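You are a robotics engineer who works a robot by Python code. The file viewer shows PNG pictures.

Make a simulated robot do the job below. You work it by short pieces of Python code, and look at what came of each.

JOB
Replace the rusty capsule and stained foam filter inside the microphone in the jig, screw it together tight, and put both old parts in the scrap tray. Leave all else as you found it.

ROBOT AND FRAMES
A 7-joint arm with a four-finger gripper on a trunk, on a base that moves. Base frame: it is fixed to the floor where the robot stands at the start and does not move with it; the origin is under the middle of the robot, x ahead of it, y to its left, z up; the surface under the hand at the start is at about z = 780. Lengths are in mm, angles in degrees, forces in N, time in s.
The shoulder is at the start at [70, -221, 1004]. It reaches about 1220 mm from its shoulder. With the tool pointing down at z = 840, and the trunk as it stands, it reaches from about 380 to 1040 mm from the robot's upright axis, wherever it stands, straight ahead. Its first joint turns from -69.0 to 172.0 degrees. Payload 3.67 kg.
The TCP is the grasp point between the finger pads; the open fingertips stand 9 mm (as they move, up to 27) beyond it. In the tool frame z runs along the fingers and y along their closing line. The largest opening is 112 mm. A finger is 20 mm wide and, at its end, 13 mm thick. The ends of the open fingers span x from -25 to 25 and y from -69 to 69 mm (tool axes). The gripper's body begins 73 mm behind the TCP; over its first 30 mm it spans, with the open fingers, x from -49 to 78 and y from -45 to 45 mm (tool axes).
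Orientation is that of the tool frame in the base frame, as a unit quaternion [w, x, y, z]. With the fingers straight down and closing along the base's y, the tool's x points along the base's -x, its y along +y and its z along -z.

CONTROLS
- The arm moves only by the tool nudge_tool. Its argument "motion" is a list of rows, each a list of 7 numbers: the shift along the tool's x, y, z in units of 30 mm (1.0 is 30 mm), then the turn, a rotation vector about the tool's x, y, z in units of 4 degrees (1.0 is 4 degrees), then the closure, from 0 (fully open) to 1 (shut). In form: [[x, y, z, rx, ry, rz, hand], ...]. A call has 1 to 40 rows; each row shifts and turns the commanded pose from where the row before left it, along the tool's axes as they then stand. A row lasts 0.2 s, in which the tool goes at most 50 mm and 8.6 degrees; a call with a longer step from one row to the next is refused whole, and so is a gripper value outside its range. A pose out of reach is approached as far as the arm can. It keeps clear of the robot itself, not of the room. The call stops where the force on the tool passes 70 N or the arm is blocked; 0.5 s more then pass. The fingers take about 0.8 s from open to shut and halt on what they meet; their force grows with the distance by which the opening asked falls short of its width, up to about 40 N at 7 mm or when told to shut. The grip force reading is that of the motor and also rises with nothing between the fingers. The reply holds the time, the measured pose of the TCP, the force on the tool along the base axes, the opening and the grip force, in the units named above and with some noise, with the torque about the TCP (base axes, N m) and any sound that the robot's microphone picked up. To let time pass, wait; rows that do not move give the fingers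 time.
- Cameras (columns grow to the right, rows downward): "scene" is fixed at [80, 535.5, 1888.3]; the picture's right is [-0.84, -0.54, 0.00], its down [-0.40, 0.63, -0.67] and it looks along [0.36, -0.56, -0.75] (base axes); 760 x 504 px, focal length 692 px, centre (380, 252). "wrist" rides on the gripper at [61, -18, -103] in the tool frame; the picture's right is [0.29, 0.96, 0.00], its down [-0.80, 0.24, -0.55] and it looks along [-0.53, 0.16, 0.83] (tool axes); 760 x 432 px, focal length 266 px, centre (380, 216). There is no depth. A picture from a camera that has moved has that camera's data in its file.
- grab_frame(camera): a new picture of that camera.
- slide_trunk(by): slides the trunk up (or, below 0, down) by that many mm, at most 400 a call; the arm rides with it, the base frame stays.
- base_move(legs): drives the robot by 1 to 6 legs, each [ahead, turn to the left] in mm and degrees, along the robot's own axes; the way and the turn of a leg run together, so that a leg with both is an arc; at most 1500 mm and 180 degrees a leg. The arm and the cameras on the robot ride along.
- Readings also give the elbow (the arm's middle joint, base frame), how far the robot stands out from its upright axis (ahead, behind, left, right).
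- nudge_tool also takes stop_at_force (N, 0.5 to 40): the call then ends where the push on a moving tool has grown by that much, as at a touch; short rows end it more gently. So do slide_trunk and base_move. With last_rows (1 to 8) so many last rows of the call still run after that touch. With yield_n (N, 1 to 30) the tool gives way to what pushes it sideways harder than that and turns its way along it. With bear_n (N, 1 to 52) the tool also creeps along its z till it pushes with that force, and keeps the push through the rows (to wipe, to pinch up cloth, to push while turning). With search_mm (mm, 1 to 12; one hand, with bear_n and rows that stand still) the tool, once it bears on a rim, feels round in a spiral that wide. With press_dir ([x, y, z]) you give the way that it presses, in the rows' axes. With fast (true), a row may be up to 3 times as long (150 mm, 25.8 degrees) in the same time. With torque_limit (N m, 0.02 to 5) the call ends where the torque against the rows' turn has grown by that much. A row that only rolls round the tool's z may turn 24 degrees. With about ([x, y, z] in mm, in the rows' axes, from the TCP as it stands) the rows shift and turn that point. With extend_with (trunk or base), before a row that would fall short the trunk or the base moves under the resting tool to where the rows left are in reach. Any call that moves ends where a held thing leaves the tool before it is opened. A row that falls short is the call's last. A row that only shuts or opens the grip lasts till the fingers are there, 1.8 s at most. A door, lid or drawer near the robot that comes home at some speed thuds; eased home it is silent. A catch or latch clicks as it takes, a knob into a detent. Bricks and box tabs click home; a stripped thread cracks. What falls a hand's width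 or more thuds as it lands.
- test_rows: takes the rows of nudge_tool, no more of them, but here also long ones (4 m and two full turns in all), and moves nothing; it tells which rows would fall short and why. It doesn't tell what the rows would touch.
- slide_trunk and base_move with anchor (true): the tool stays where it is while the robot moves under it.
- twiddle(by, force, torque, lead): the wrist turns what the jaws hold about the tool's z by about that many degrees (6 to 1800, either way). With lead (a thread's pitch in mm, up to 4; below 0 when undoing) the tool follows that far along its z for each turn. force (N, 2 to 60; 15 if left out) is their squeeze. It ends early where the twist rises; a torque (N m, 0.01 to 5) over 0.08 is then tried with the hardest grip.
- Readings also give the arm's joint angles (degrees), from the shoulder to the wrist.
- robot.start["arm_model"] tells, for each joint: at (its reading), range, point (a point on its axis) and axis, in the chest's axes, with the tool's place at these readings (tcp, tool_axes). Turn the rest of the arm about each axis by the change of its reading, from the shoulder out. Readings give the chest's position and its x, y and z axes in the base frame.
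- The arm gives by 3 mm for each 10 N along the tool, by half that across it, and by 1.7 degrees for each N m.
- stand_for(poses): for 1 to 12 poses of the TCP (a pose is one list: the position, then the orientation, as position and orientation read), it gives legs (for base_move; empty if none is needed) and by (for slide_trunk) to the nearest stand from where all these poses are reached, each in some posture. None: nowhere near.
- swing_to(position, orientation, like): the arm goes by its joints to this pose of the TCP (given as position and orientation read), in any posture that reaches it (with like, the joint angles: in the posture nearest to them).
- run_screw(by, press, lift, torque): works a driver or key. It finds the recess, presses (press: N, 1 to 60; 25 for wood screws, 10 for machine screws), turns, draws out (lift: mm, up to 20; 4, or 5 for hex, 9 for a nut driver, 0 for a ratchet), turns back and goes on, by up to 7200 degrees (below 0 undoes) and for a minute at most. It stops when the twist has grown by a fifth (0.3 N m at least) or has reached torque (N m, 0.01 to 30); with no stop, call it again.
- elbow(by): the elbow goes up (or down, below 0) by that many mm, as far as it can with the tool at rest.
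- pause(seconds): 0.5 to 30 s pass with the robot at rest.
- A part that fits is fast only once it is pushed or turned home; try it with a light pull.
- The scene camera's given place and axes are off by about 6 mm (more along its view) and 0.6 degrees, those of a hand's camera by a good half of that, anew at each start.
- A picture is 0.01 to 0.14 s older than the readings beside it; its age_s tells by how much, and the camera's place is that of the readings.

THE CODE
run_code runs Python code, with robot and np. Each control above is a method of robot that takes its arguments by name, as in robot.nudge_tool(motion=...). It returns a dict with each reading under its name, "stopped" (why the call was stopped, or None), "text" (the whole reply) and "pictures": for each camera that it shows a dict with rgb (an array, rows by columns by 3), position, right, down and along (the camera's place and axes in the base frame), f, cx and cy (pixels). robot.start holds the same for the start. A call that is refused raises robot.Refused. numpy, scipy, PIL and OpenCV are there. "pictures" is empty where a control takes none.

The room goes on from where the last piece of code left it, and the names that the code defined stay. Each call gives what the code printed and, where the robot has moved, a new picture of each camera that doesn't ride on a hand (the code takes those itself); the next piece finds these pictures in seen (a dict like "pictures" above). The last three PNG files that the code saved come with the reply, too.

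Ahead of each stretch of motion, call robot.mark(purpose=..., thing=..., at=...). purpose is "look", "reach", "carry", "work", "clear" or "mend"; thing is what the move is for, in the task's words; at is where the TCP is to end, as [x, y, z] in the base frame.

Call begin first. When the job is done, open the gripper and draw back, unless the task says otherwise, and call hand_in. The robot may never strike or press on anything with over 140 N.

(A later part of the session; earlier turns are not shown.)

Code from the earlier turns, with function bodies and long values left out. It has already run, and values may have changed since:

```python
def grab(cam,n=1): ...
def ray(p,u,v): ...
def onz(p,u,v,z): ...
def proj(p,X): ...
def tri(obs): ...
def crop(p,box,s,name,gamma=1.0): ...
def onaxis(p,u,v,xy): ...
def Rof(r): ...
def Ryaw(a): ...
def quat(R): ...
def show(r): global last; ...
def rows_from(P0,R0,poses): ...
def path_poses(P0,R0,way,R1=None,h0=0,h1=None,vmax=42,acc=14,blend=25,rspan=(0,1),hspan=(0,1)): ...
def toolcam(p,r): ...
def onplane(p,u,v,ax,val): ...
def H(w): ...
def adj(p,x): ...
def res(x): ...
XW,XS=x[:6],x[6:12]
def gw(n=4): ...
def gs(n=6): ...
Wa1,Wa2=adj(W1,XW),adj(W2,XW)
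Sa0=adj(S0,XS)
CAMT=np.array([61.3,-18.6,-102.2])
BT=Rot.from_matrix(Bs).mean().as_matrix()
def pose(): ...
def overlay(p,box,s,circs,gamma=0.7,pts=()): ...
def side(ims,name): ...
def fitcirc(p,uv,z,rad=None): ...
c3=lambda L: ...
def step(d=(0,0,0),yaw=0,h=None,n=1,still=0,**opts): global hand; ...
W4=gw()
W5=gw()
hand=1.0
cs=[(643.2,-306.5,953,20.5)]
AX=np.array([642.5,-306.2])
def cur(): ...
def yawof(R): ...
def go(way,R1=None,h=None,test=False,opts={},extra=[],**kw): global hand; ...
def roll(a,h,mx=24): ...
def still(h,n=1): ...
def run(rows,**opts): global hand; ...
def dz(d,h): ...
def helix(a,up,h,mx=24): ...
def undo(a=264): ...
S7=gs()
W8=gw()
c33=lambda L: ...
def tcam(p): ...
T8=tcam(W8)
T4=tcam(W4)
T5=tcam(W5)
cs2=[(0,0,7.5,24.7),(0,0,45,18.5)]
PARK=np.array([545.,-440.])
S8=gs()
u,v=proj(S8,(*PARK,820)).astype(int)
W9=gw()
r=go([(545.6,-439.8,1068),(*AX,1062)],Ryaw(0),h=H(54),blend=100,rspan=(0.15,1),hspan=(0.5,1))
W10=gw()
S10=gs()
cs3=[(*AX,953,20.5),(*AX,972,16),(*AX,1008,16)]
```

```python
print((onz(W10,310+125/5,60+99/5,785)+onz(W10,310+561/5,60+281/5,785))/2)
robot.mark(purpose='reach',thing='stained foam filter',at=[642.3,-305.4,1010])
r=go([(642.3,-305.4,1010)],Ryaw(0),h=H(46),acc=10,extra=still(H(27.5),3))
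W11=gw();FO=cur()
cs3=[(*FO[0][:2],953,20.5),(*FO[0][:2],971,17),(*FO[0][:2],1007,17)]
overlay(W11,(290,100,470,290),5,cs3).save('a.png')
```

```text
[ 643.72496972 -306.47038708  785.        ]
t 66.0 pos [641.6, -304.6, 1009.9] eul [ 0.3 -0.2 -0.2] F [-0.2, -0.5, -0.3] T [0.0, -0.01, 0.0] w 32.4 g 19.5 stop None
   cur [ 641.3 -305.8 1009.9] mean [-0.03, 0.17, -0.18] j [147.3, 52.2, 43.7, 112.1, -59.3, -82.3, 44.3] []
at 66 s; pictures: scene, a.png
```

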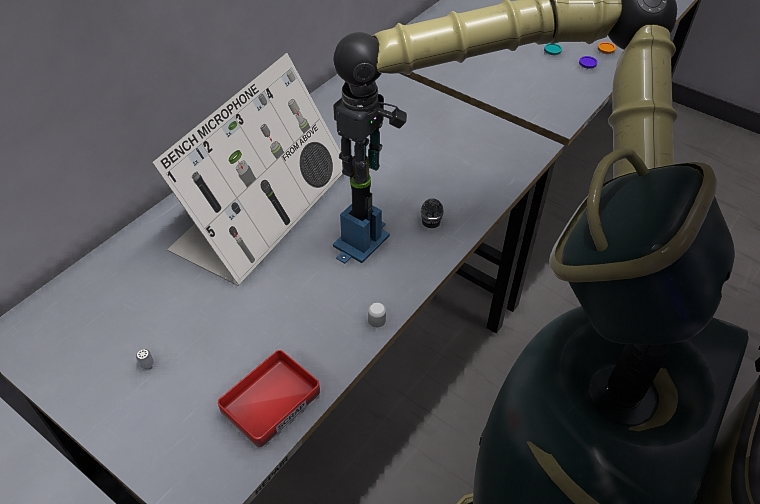

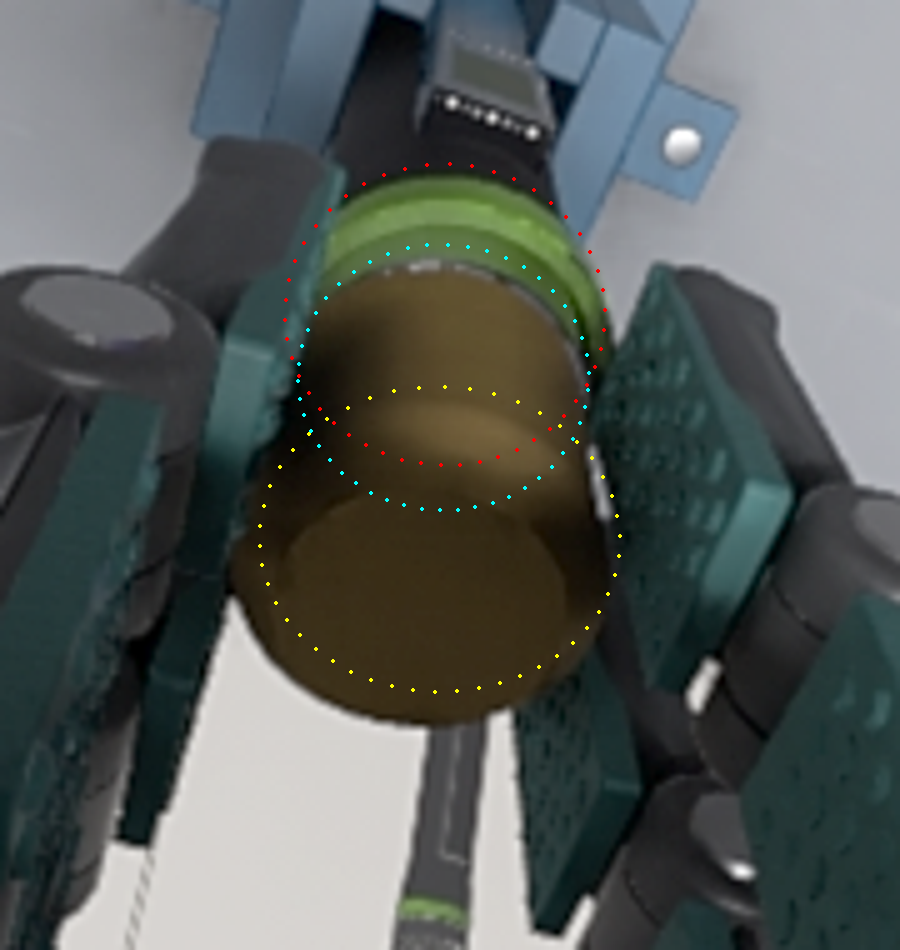

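```python
tr=[onz(Sa0,110+u/5,280+v/5,810) for u,v in [(845,350),(1045,510),(742,795),(540,610)]];print(np.round(tr,1),np.mean(tr,0))
print(tri([(Sa0,110+845/5,280+350/5),(Wa1,1206/2,315/2),(Wa2,1219/2,278/2)]))
robot.mark(purpose='work',thing='stained foam filter',at=[641.6,-305.8,1066])
r=go([(641.6,-305.8,1066)],opts=dict(stop_at_force=2.0),vmax=8,acc=4)
S11=gs();W12=gw()
side([overlay(W12,(290,80,470,290),4,[]),overlay(S11,(335,120,390,220),9,cs,0.55)],'a.png')
```

```text
[[604.7  26.  810. ]
 [503.   41.1 810. ]
 [524.1 184.8 810. ]
 [627.3 168.5 810. ]] [564.79692478 105.0732682  810.        ]
(array([605.97731848,  18.16512066, 795.10187457]), [5.741287808393819, 1.5320192682581648, 4.5028779945596975])
t 68.8 pos [641.7, -305.8, 1065.1] eul [-0.   0.2 -0.1] F [0.3, -0.9, 0.3] T [-0.05, 0.01, -0.02] w 32.4 g 19.5 stop None
   cur [ 641.6 -306.3 1065.6] mean None j [149.8, 50.7, 45.5, 108.5, -55.8, -87.1, 42.6] []
at 69 s; pictures: scene, a.png
```

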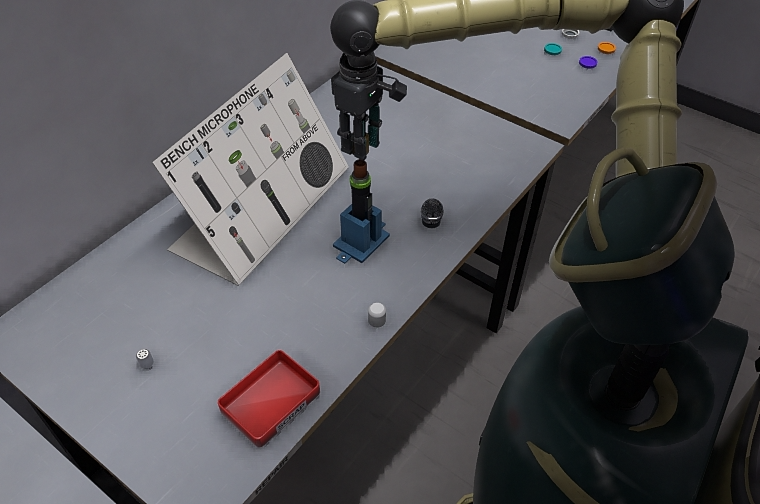

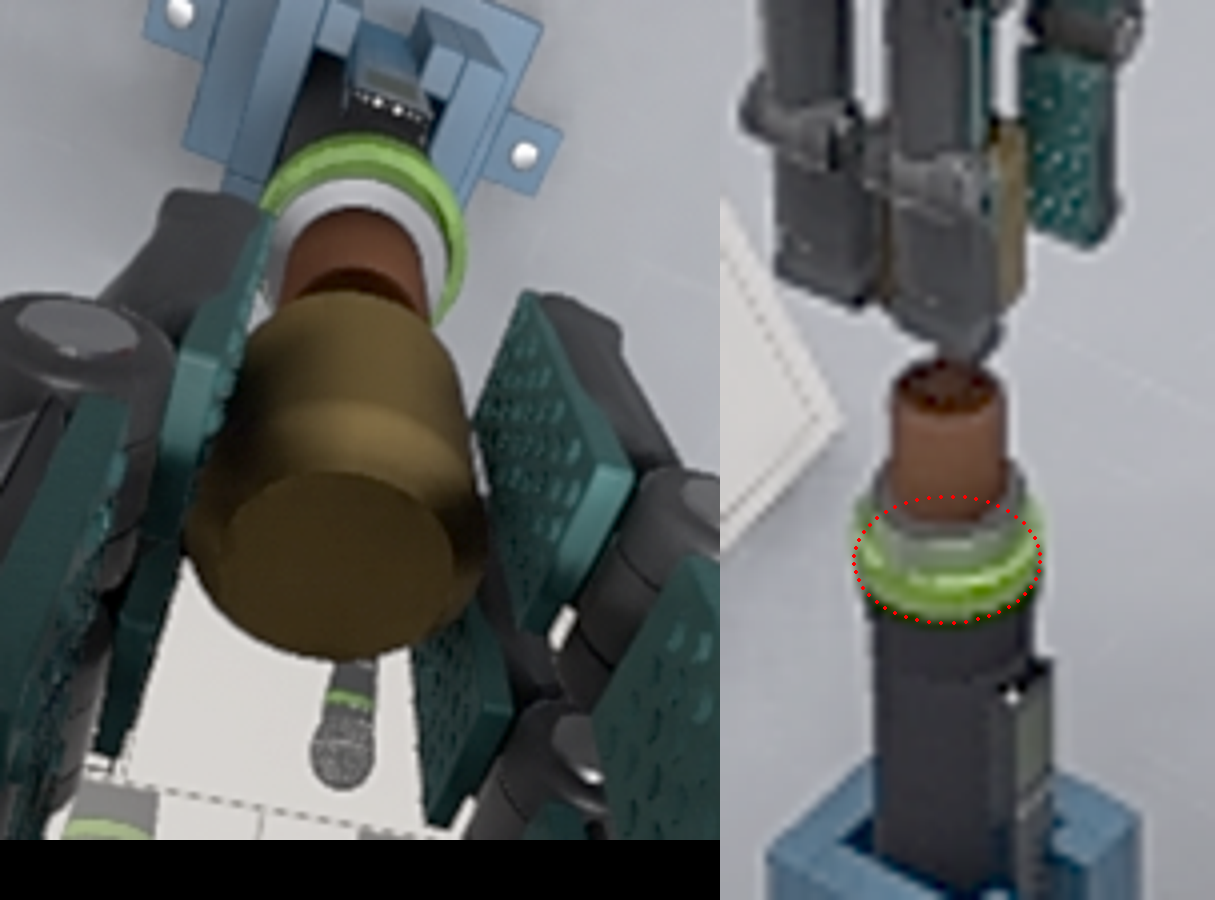

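```python
print('caps top',onaxis(S11,335+(948-720)/9,120+387/9,AX))
TRC=np.array([564.8,104.]);TU=np.array([0.151,0.9885])
pf=TRC+26*TU
go([(*pf,1066),(*pf,862)],Ryaw(-9),blend=170,test=True)
robot.mark(purpose='carry',thing='stained foam filter',at=[*pf,822])
r=go([(*pf,1066),(*pf,862)],Ryaw(-9),blend=170);print(r['elbow'])
W13=gw()
overlay(W13,(0,0,760,432),2,[(*pf,783,17)],pts=tr).save('a.png')
```

```text
caps top (array([ 642.13204112, -306.44989488, 1003.2978292 ]), np.float64(1345.143189939403))
16 every row is in reach
t 72.4 pos [568.9, 129.6, 862.3] eul [ 0.1 -0.2 -8.9] F [-0.1, 1.1, 0.1] T [0.01, 0.02, 0.03] w 32.4 g 19.7 stop None
   cur [568.8 129.8 862.8] mean None j [135.9, 5.7, 52.3, 112.8, -49.3, -51.8, 85.3] []
[450.6, -242.9, 1362.2]
at 72 s; pictures: scene, a.png
```

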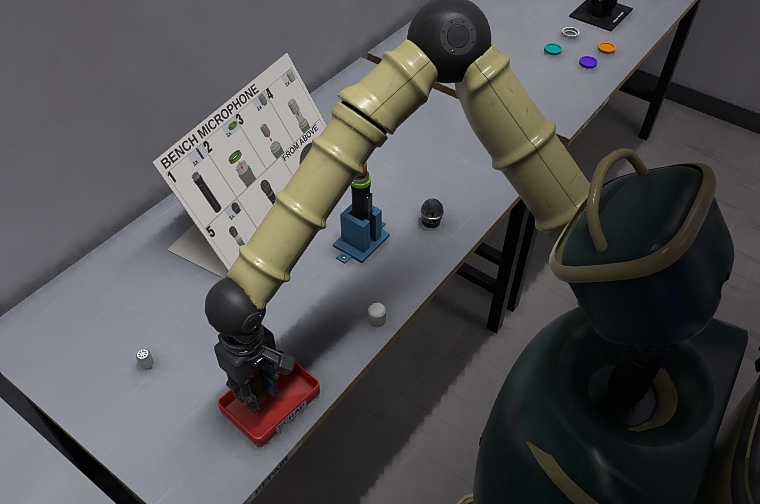

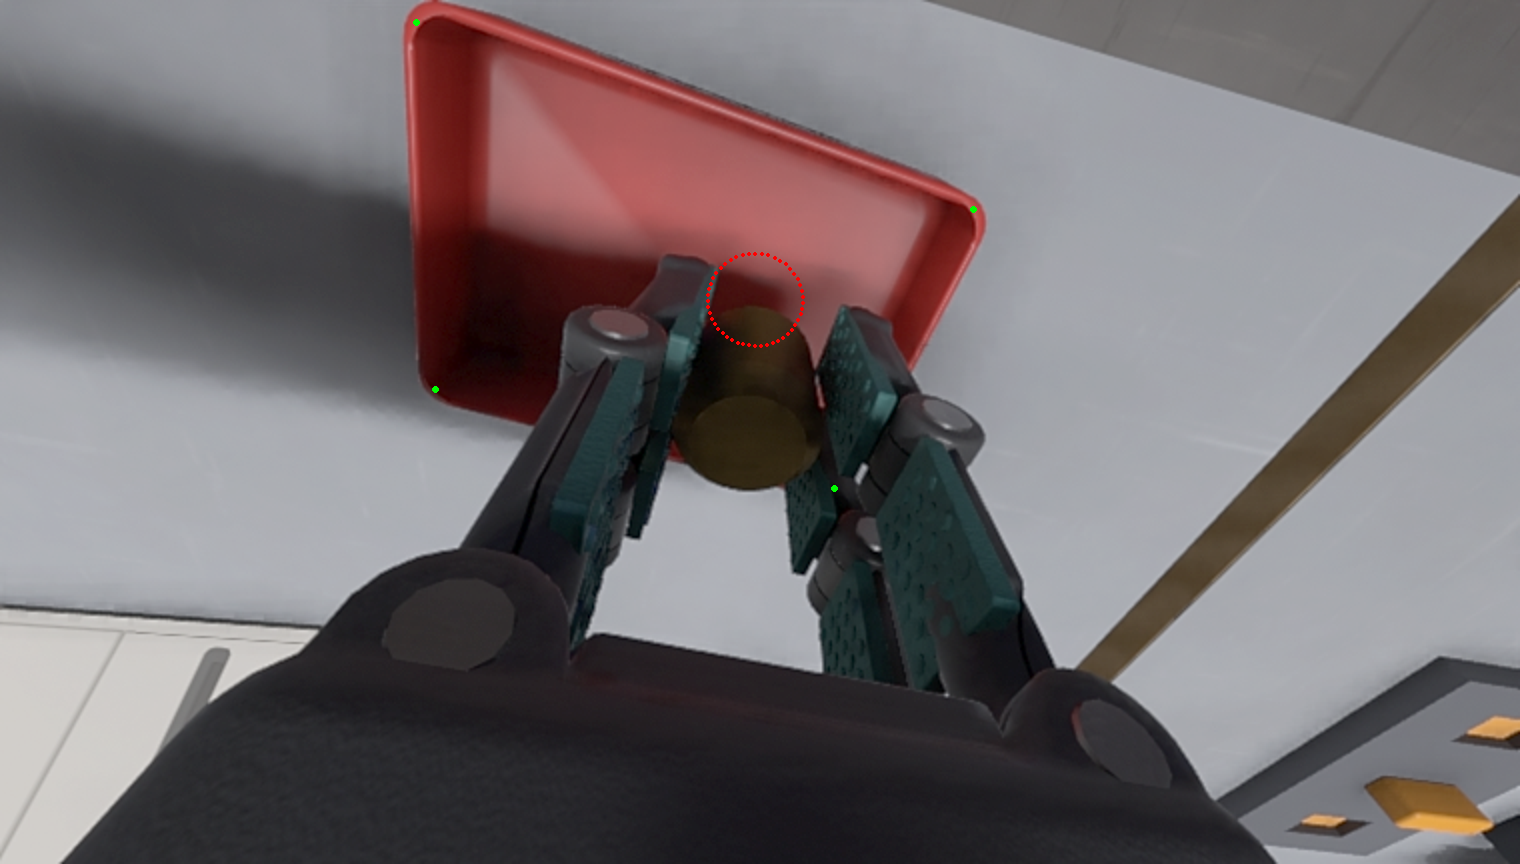

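```python
r=go([(*pf,816)],Ryaw(-9),vmax=5,acc=2.5,opts=dict(stop_at_force=2.0))
zf=cur()[0][2]
robot.mark(purpose='clear',thing='stained foam filter',at=[*pf,900])
r=run(still(H(43)))
robot.mark(purpose='reach',thing='rusty capsule',at=[*AX,1006])
r=go([(*pf,1062),(*AX,1054)],Ryaw(0),blend=150,rspan=(0.15,1))
W14=gw();S14=gs()
cs3=[(*AX,953,20.5),(*AX,971,16.5),(*AX,1003,12)]
side([overlay(W14,(320,80,440,220),7,cs3),overlay(S14,(335,140,390,210),12,cs3,0.6)],'a.png')
```

```text
t 75.3 pos [569.9, 129.2, 817.2] eul [ 0.  -0.2 -8.9] F [0.3, 0.3, 0.7] T [-0.03, -0.01, -0.01] w 32.4 g 19.1 stop stopped in row 11: the force on the tool changed by as much as was asked; the commanded pose now lies on the row's line, as far along as the tool got
   cur [569.4 129.3 817.7] mean None j [133.7, 3.5, 49.5, 113.5, -51.8, -47.4, 87.0] []
t 75.8 pos [570.0, 129.2, 817.0] eul [ 0.  -0.2 -8.9] F [-0.1, 0.2, -0.5] T [0.0, -0.02, 0.01] w 43.2 g 0.1 stop None
   cur [569.6 129.3 817.5] mean [0.16, -0.27, 0.08] j [133.7, 3.4, 49.5, 113.4, -51.8, -47.4, 87.0] []
t 79.7 pos [642.6, -307.0, 1053.2] eul [ 0.2  0.2 -0.2] F [-0.7, -0.6, -1.1] T [0.01, 0.02, -0.03] w 43.2 g 0.1 stop None
   cur [ 642.4 -307.2 1053.1] mean None j [149.6, 50.9, 44.6, 109.3, -56.3, -85.6, 42.9] []
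at 80 s; pictures: scene, a.png
```

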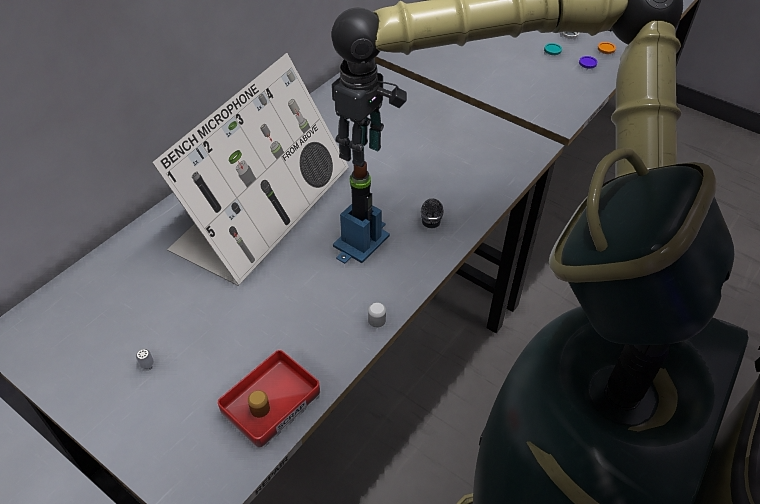

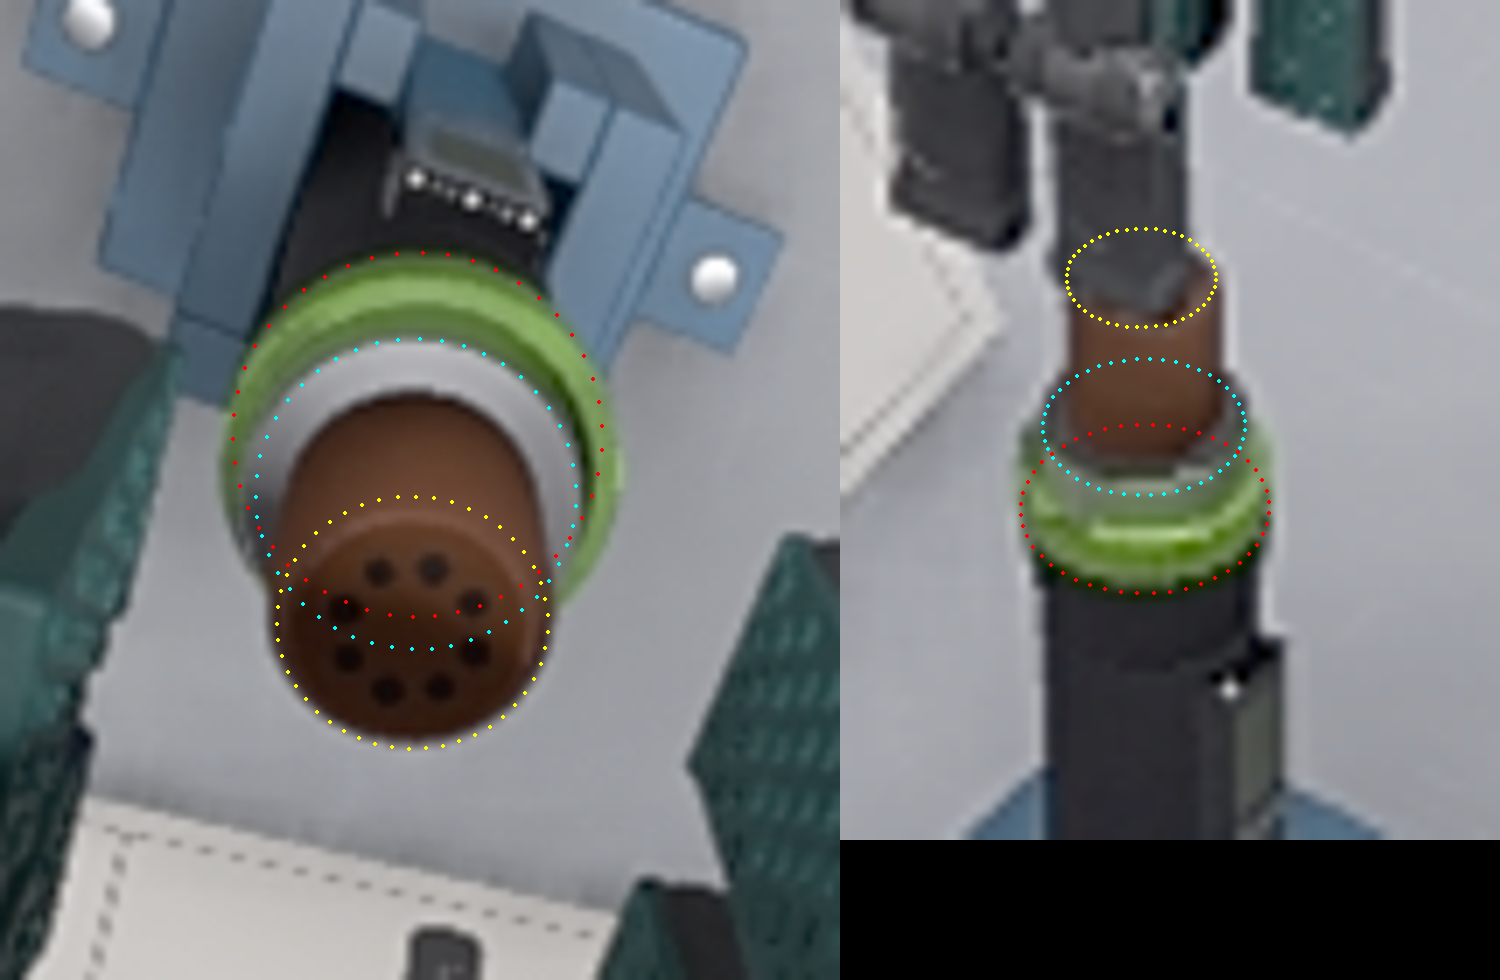

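```python
robot.mark(purpose='reach',thing='rusty capsule',at=[*AX,1007])
r=go([(642.4,-306.3,1007)],Ryaw(0),h=H(36),acc=10,extra=still(H(15),3))
W15=gw();CO=cur()
cs3=[(*CO[0][:2],953,20.5),(*CO[0][:2],974,16.5),(*CO[0][:2],1003,12)]
overlay(W15,(310,120,450,270),6,cs3,0.6).save('a.png')
```

```text
t 81.7 pos [643.1, -305.5, 1007.9] eul [-0.1 -0.1  0. ] F [-0.5, 0.3, 2.1] T [-0.02, 0.0, -0.01] w 24.6 g 39.3 stop None
   cur [ 642.7 -305.8 1008.1] mean [0.44, -0.04, 0.38] j [147.4, 51.6, 43.2, 112.0, -59.4, -81.9, 44.0] []
at 82 s; pictures: scene, a.png
```

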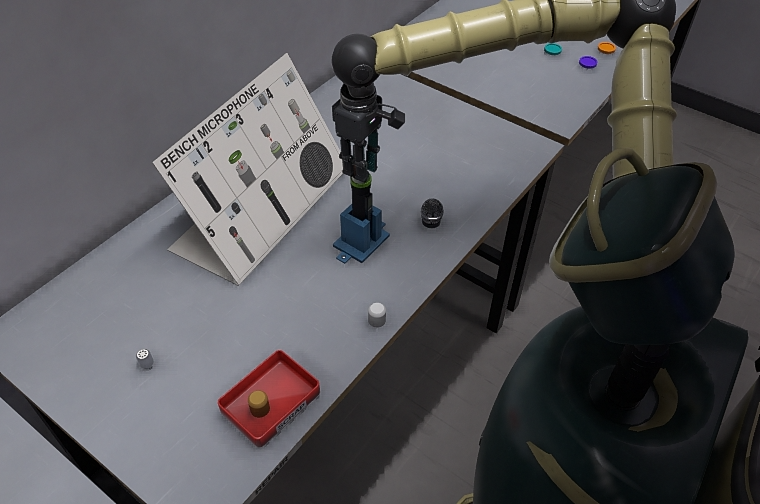

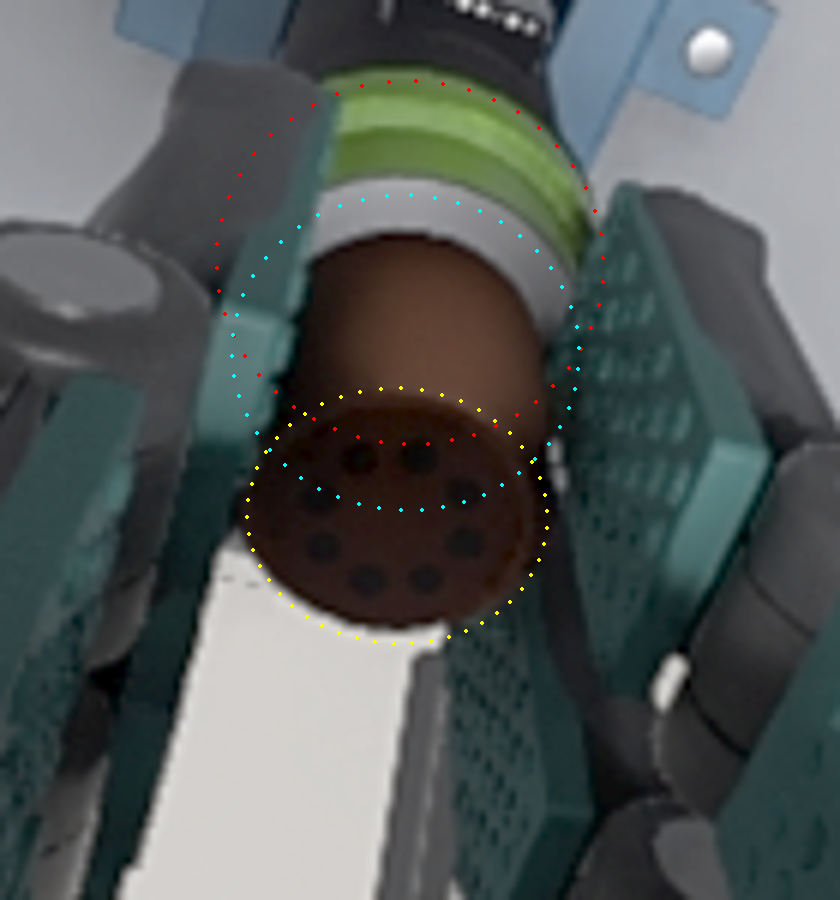

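```python
robot.mark(purpose='work',thing='rusty capsule',at=[642.7,-305.8,1040])
r=go([(642.7,-305.8,1040)],opts=dict(stop_at_force=1.5),vmax=5,acc=2.5)
S15=gs();W16=gw()
side([overlay(W16,(310,100,450,270),5,[],0.6),overlay(S15,(335,120,390,220),9,cs,0.55)],'a.png')
```

```text
t 82.6 pos [643.0, -305.4, 1007.9] eul [-0.1 -0.1  0. ] F [0.6, 0.3, 0.0] T [0.01, -0.06, -0.01] w 24.6 g 39.3 stop stopped in row 2: the force on the tool changed by as much as was asked; the commanded pose now lies on the row's line, as far along as the tool got
   cur [ 642.5 -305.7 1008.1] mean None j [147.5, 51.5, 43.1, 112.0, -59.3, -81.9, 44.0] []
at 83 s; pictures: scene, a.png
```

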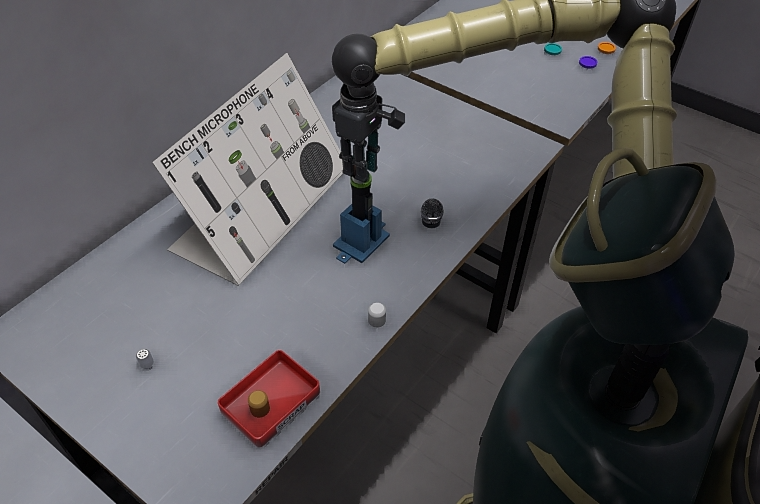

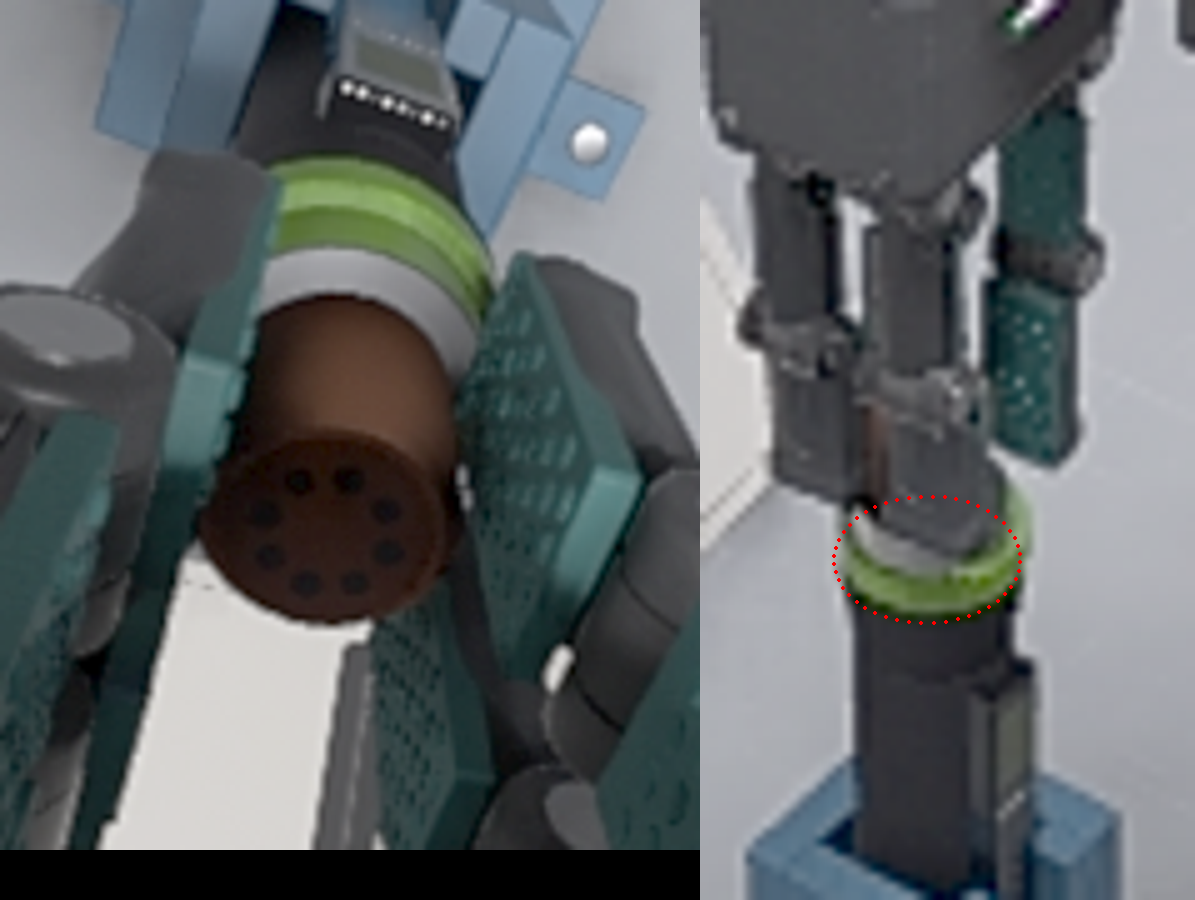

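```python
hc=hand
r=run(dz(2,hc)*4+still(hc,3),stop_at_force=8)
S15=gs();W16=gw()
side([overlay(W16,(310,100,450,270),5,[],0.6),overlay(S15,(335,120,390,220),9,cs,0.55)],'a.png')
```

```text
t 84.6 pos [643.9, -305.1, 1016.0] eul [-0.2  0.   0. ] F [0.5, -0.7, -2.3] T [-0.05, -0.01, 0.01] w 24.6 g 39.3 stop None
   cur [ 643.1 -305.3 1015.9] mean [0.14, -0.26, -2.02] j [148.0, 51.2, 43.2, 111.6, -58.7, -82.5, 43.8] []
at 85 s; pictures: scene, a.png
```

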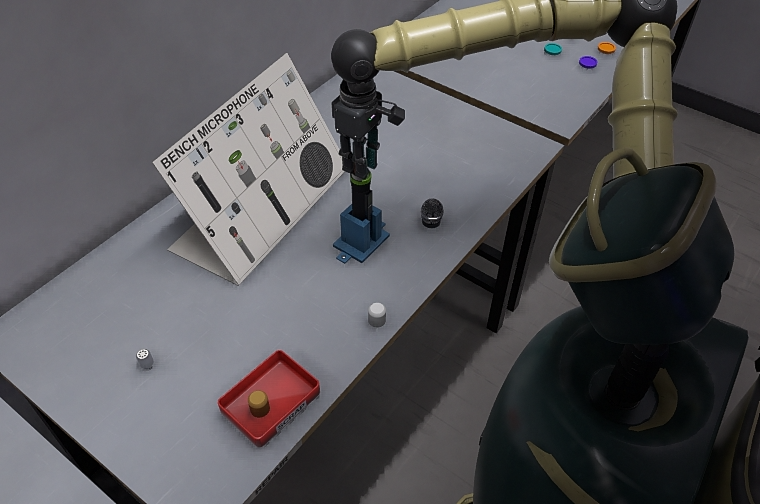

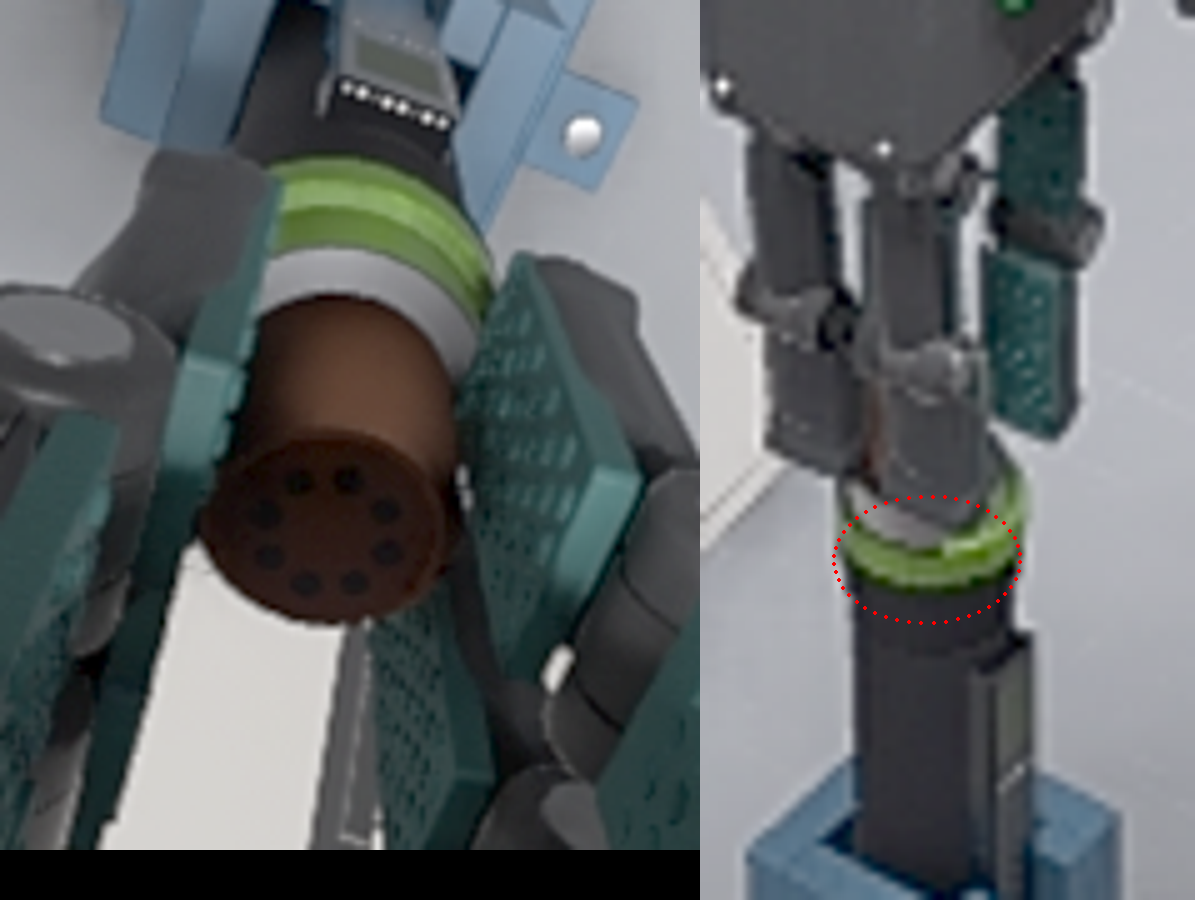

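```python
robot.mark(purpose='work',thing='rusty capsule',at=[642.6,-305.8,1009])
r=go([(642.5,-305.8,1008.6)],vmax=4,acc=3)
r=run(helix(-30,0,hc,6)+still(hc,0),torque_limit=0.7)
W17=gw()
if not r['stopped']:
    r=run(helix(-135,1.2,hc,20)+still(hc,3),torque_limit=0.7)
S15=gs();W16=gw()
side([overlay(W17,(310,100,450,270),4,[],0.6),overlay(W16,(310,100,450,270),4,[],0.6),overlay(S15,(335,120,390,220),8,cs,0.55)],'a.png')
```

```text
t 85.7 pos [642.1, -305.4, 1007.9] eul [-0.2  0.2 -0. ] F [-0.6, -1.0, -1.7] T [-0.29, 0.0, -0.03] w 24.6 g 39.3 stop None
   cur [ 642.3 -305.7 1007.7] mean None j [147.7, 51.3, 42.8, 111.9, -58.9, -82.0, 43.9] []
t 87.1 pos [642.3, -305.6, 1007.7] eul [ 0.6 -0.  30.1] F [0.1, 1.3, -1.1] T [0.08, 0.11, -0.07] w 23.9 g 36.8 stop None
   cur [ 642.3 -305.4 1008.3] mean None j [144.6, 53.4, 47.1, 111.9, -60.5, -84.1, 15.0] []
t 89.2 pos [642.9, -306.5, 1010.1] eul [-1.000e-01 -0.000e+00  1.652e+02] F [-0.1, -0.4, -2.7] T [-0.02, 0.03, -0.03] w 23.9 g 36.7 stop None
   cur [ 643.  -306.4 1009.8] mean [-0.01, 0.38, -2.03] j [133.2, 58.0, 62.9, 112.0, -66.0, -91.9, -116.1] []
at 89 s; pictures: scene, a.png
```

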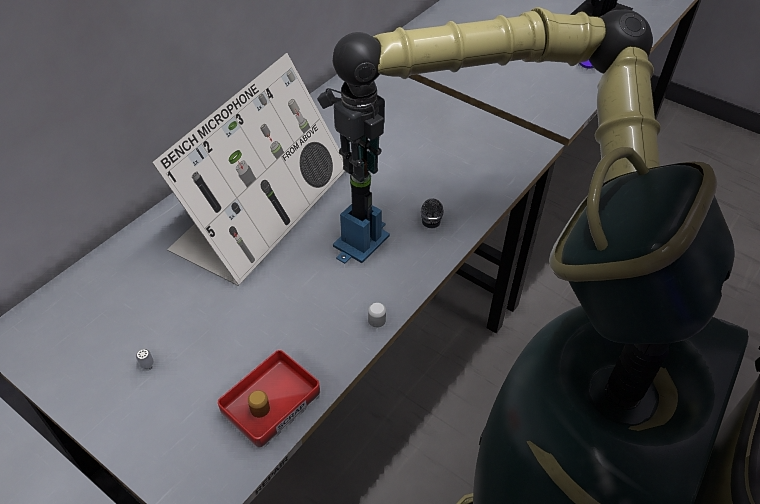

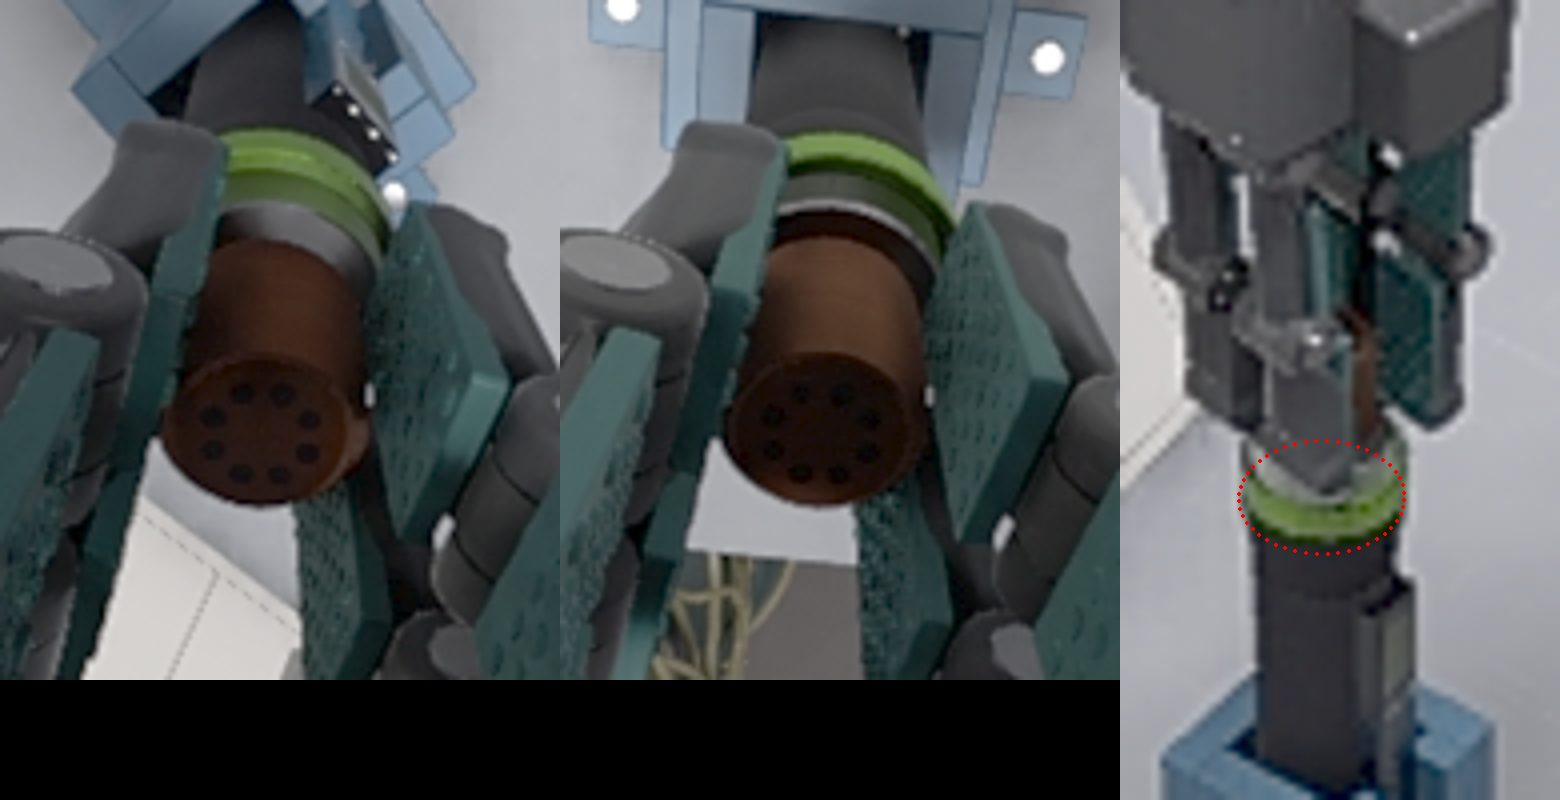

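```python
hco=H(34);hc=H(16)
AXC=np.array([642.6,-305.9])
totc=165;zc=1008.3
def undo_c(a=240):
    global zc,totc
    r=run(dz(-1.3,hc)+still(hco)+roll(a,hco))
    r=go([(*AXC,zc)],extra=still(hc)+helix(-a,2.6,hc)+still(hc,3),opts=dict(torque_limit=0.7))
    zc+=0.9;totc+=a
    return r
for i in range(2):
    r=undo_c()
    if r['stopped'] or r['mean force'][2]>-1.2: break
print(totc)
S15=gs();W16=gw()
side([overlay(W17,(310,100,450,270),4,[],0.6),overlay(W16,(310,100,450,270),4,[],0.6),overlay(S15,(335,120,390,220),8,cs,0.55)],'a.png')
```

```text
t 92.4 pos [641.7, -305.1, 1008.1] eul [ -0.    0.3 -75. ] F [0.2, 0.3, 0.4] T [0.01, -0.01, -0.03] w 33.0 g 0.2 stop None
   cur [ 641.4 -305.7 1009. ] mean None j [155.3, 44.9, 30.8, 111.9, -52.3, -74.4, 113.6] []
t 95.8 pos [642.4, -305.9, 1010.7] eul [-1.000e-01  1.000e-01  1.652e+02] F [0.1, 0.7, -2.8] T [0.0, 0.0, 0.04] w 23.6 g 38.4 stop None
   cur [ 642.3 -305.9 1010.7] mean [-0.04, -0.03, -2.44] j [133.5, 57.9, 62.7, 111.9, -65.9, -91.9, -116.2] []
t 99.1 pos [642.8, -305.6, 1009.0] eul [  0.1  -0.1 -75. ] F [0.7, 0.0, 0.0] T [-0.02, 0.0, 0.0] w 33.2 g 0.0 stop None
   cur [ 643.  -306.  1008.8] mean None j [154.8, 45.3, 31.7, 111.9, -53.2, -74.9, 114.1] []
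t 102.5 pos [643.4, -304.7, 1012.8] eul [-0.000e+00  1.000e-01  1.652e+02] F [0.6, 0.2, -2.1] T [-0.03, -0.01, -0.01] w 24.5 g 39.4 stop None
   cur [ 643.  -305.1 1011.5] mean [0.33, -0.48, -1.22] j [132.9, 57.8, 63.5, 111.8, -66.2, -92.4, -115.8] []
645
at 102 s; pictures: scene, a.png
```

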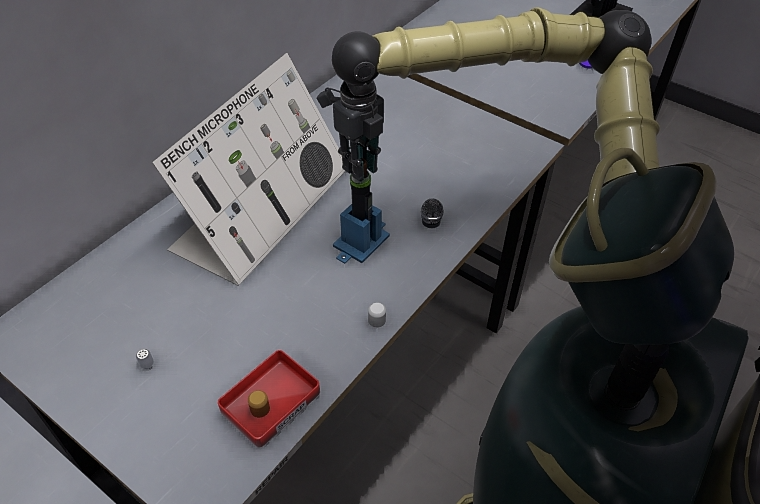

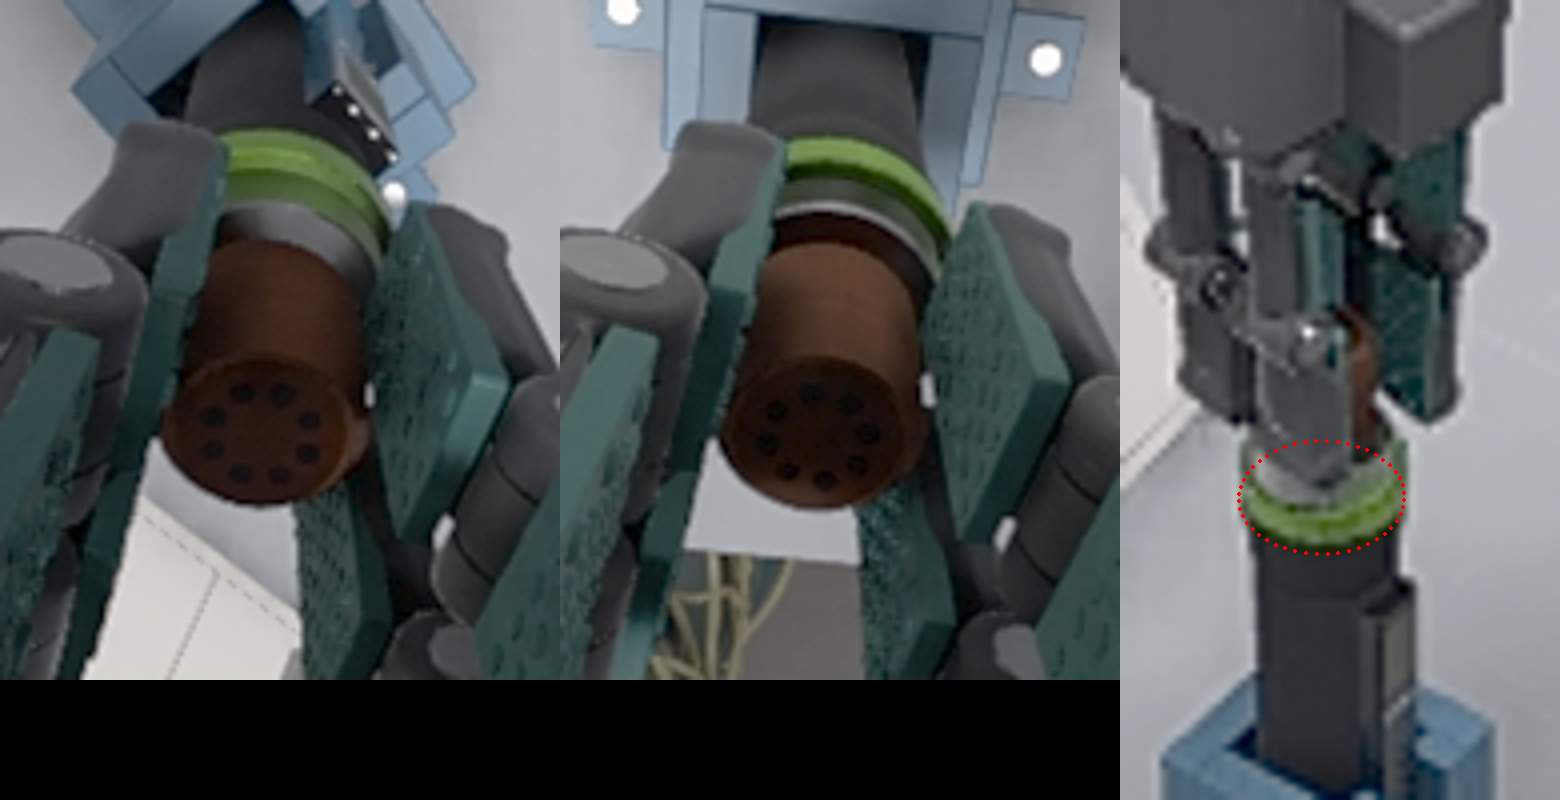

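```python
def weigh():
    r=robot.pause(seconds=0.5);print('weigh',r['mean force']);return r['mean force'][2]
f=weigh()
for i in range(2):
    if f>-0.9: break
    r=undo_c();f=r['mean force'][2]
    if r['stopped']: break
    if -1.5<f<-0.6: f=weigh()
print(totc)
S15=gs();W16=gw()
side([overlay(W17,(310,100,450,270),4,[],0.6),overlay(W16,(310,100,450,270),4,[],0.6),overlay(S15,(335,120,390,220),8,cs,0.55)],'a.png')
```

```text
weigh [-0.11, -0.23, -2.15]
t 106.0 pos [642.6, -306.6, 1012.7] eul [ -0.1   0.1 -75. ] F [-0.2, -0.6, 0.2] T [0.05, 0.03, -0.02] w 34.1 g 0.1 stop None
   cur [ 642.7 -305.6 1012.9] mean None j [154.7, 45.5, 32.2, 111.7, -53.0, -75.4, 114.3] []
t 109.4 pos [641.2, -306.9, 1010.3] eul [ -0.    0.2 165.3] F [-0.1, 0.4, -0.1] T [0.01, -0.02, 0.02] w 23.3 g 39.1 stop None
   cur [ 642.3 -305.9 1010.7] mean [-0.16, 0.16, -0.26] j [132.4, 58.2, 64.1, 111.9, -66.3, -92.6, -116.1] []
885
at 109 s; pictures: scene, a.png
```

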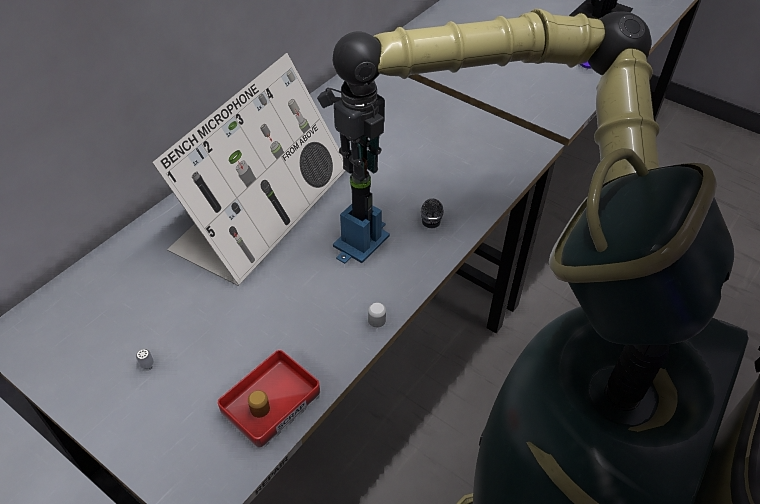

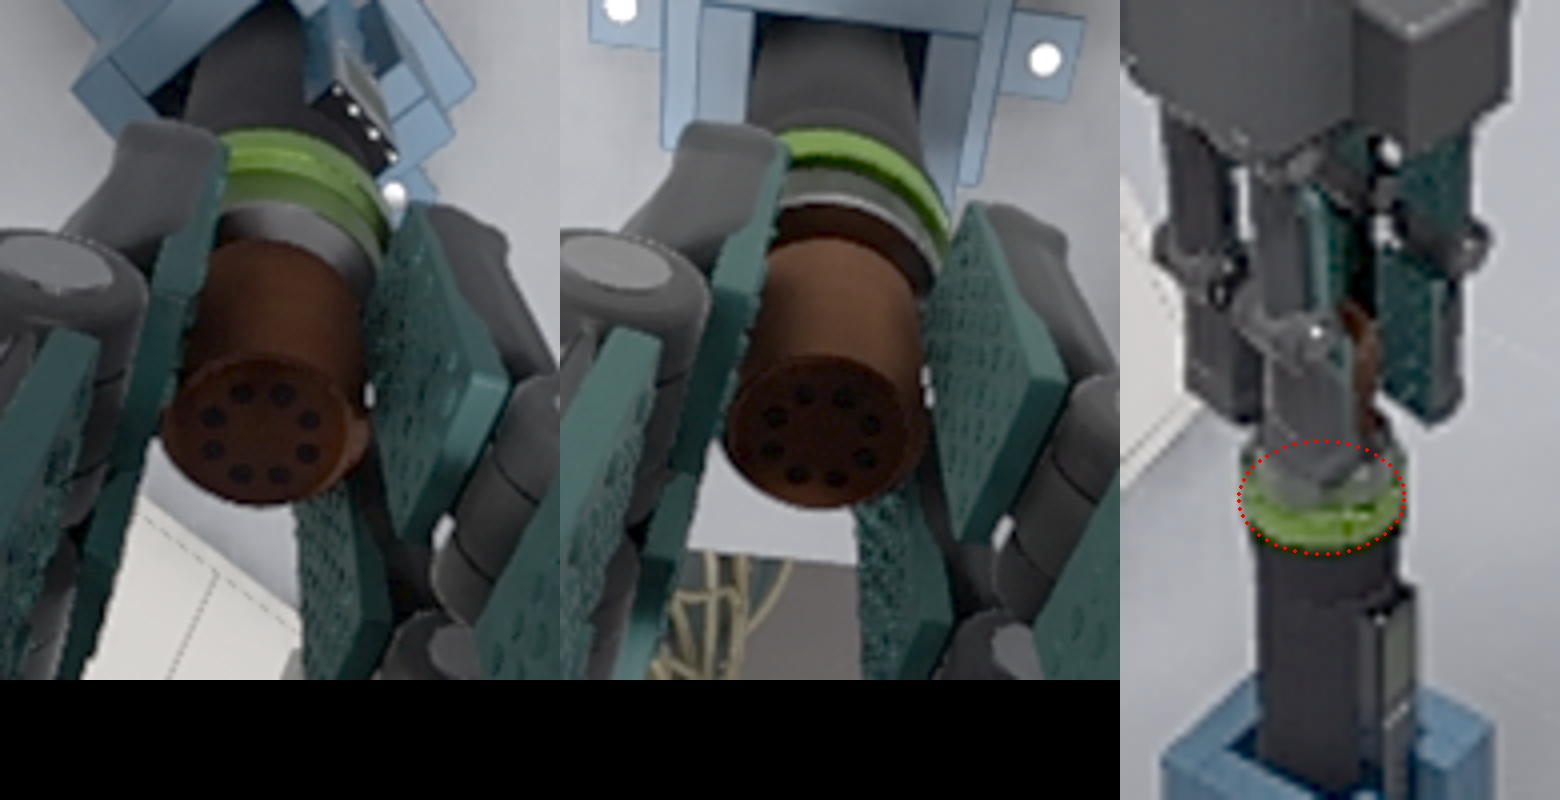

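```python
robot.mark(purpose='work',thing='rusty capsule',at=[642.4,-305.9,1042])
r=go([(642.4,-305.9,1042)],opts=dict(stop_at_force=1.5),vmax=5,acc=2.5)
S15=gs();W18=gw()
side([overlay(W18,(310,100,450,270),5,[],0.6),overlay(S15,(335,120,390,220),9,cs,0.55)],'a.png')
```

```text
t 111.6 pos [642.1, -304.7, 1043.1] eul [-1.000e-01  1.000e-01  1.652e+02] F [0.7, -0.5, -0.1] T [-0.01, 0.0, -0.03] w 23.3 g 39.1 stop None
   cur [ 641.9 -304.7 1042.4] mean None j [134.5, 57.2, 64.7, 110.1, -64.2, -94.7, -116.5] []
at 112 s; pictures: scene, a.png
```

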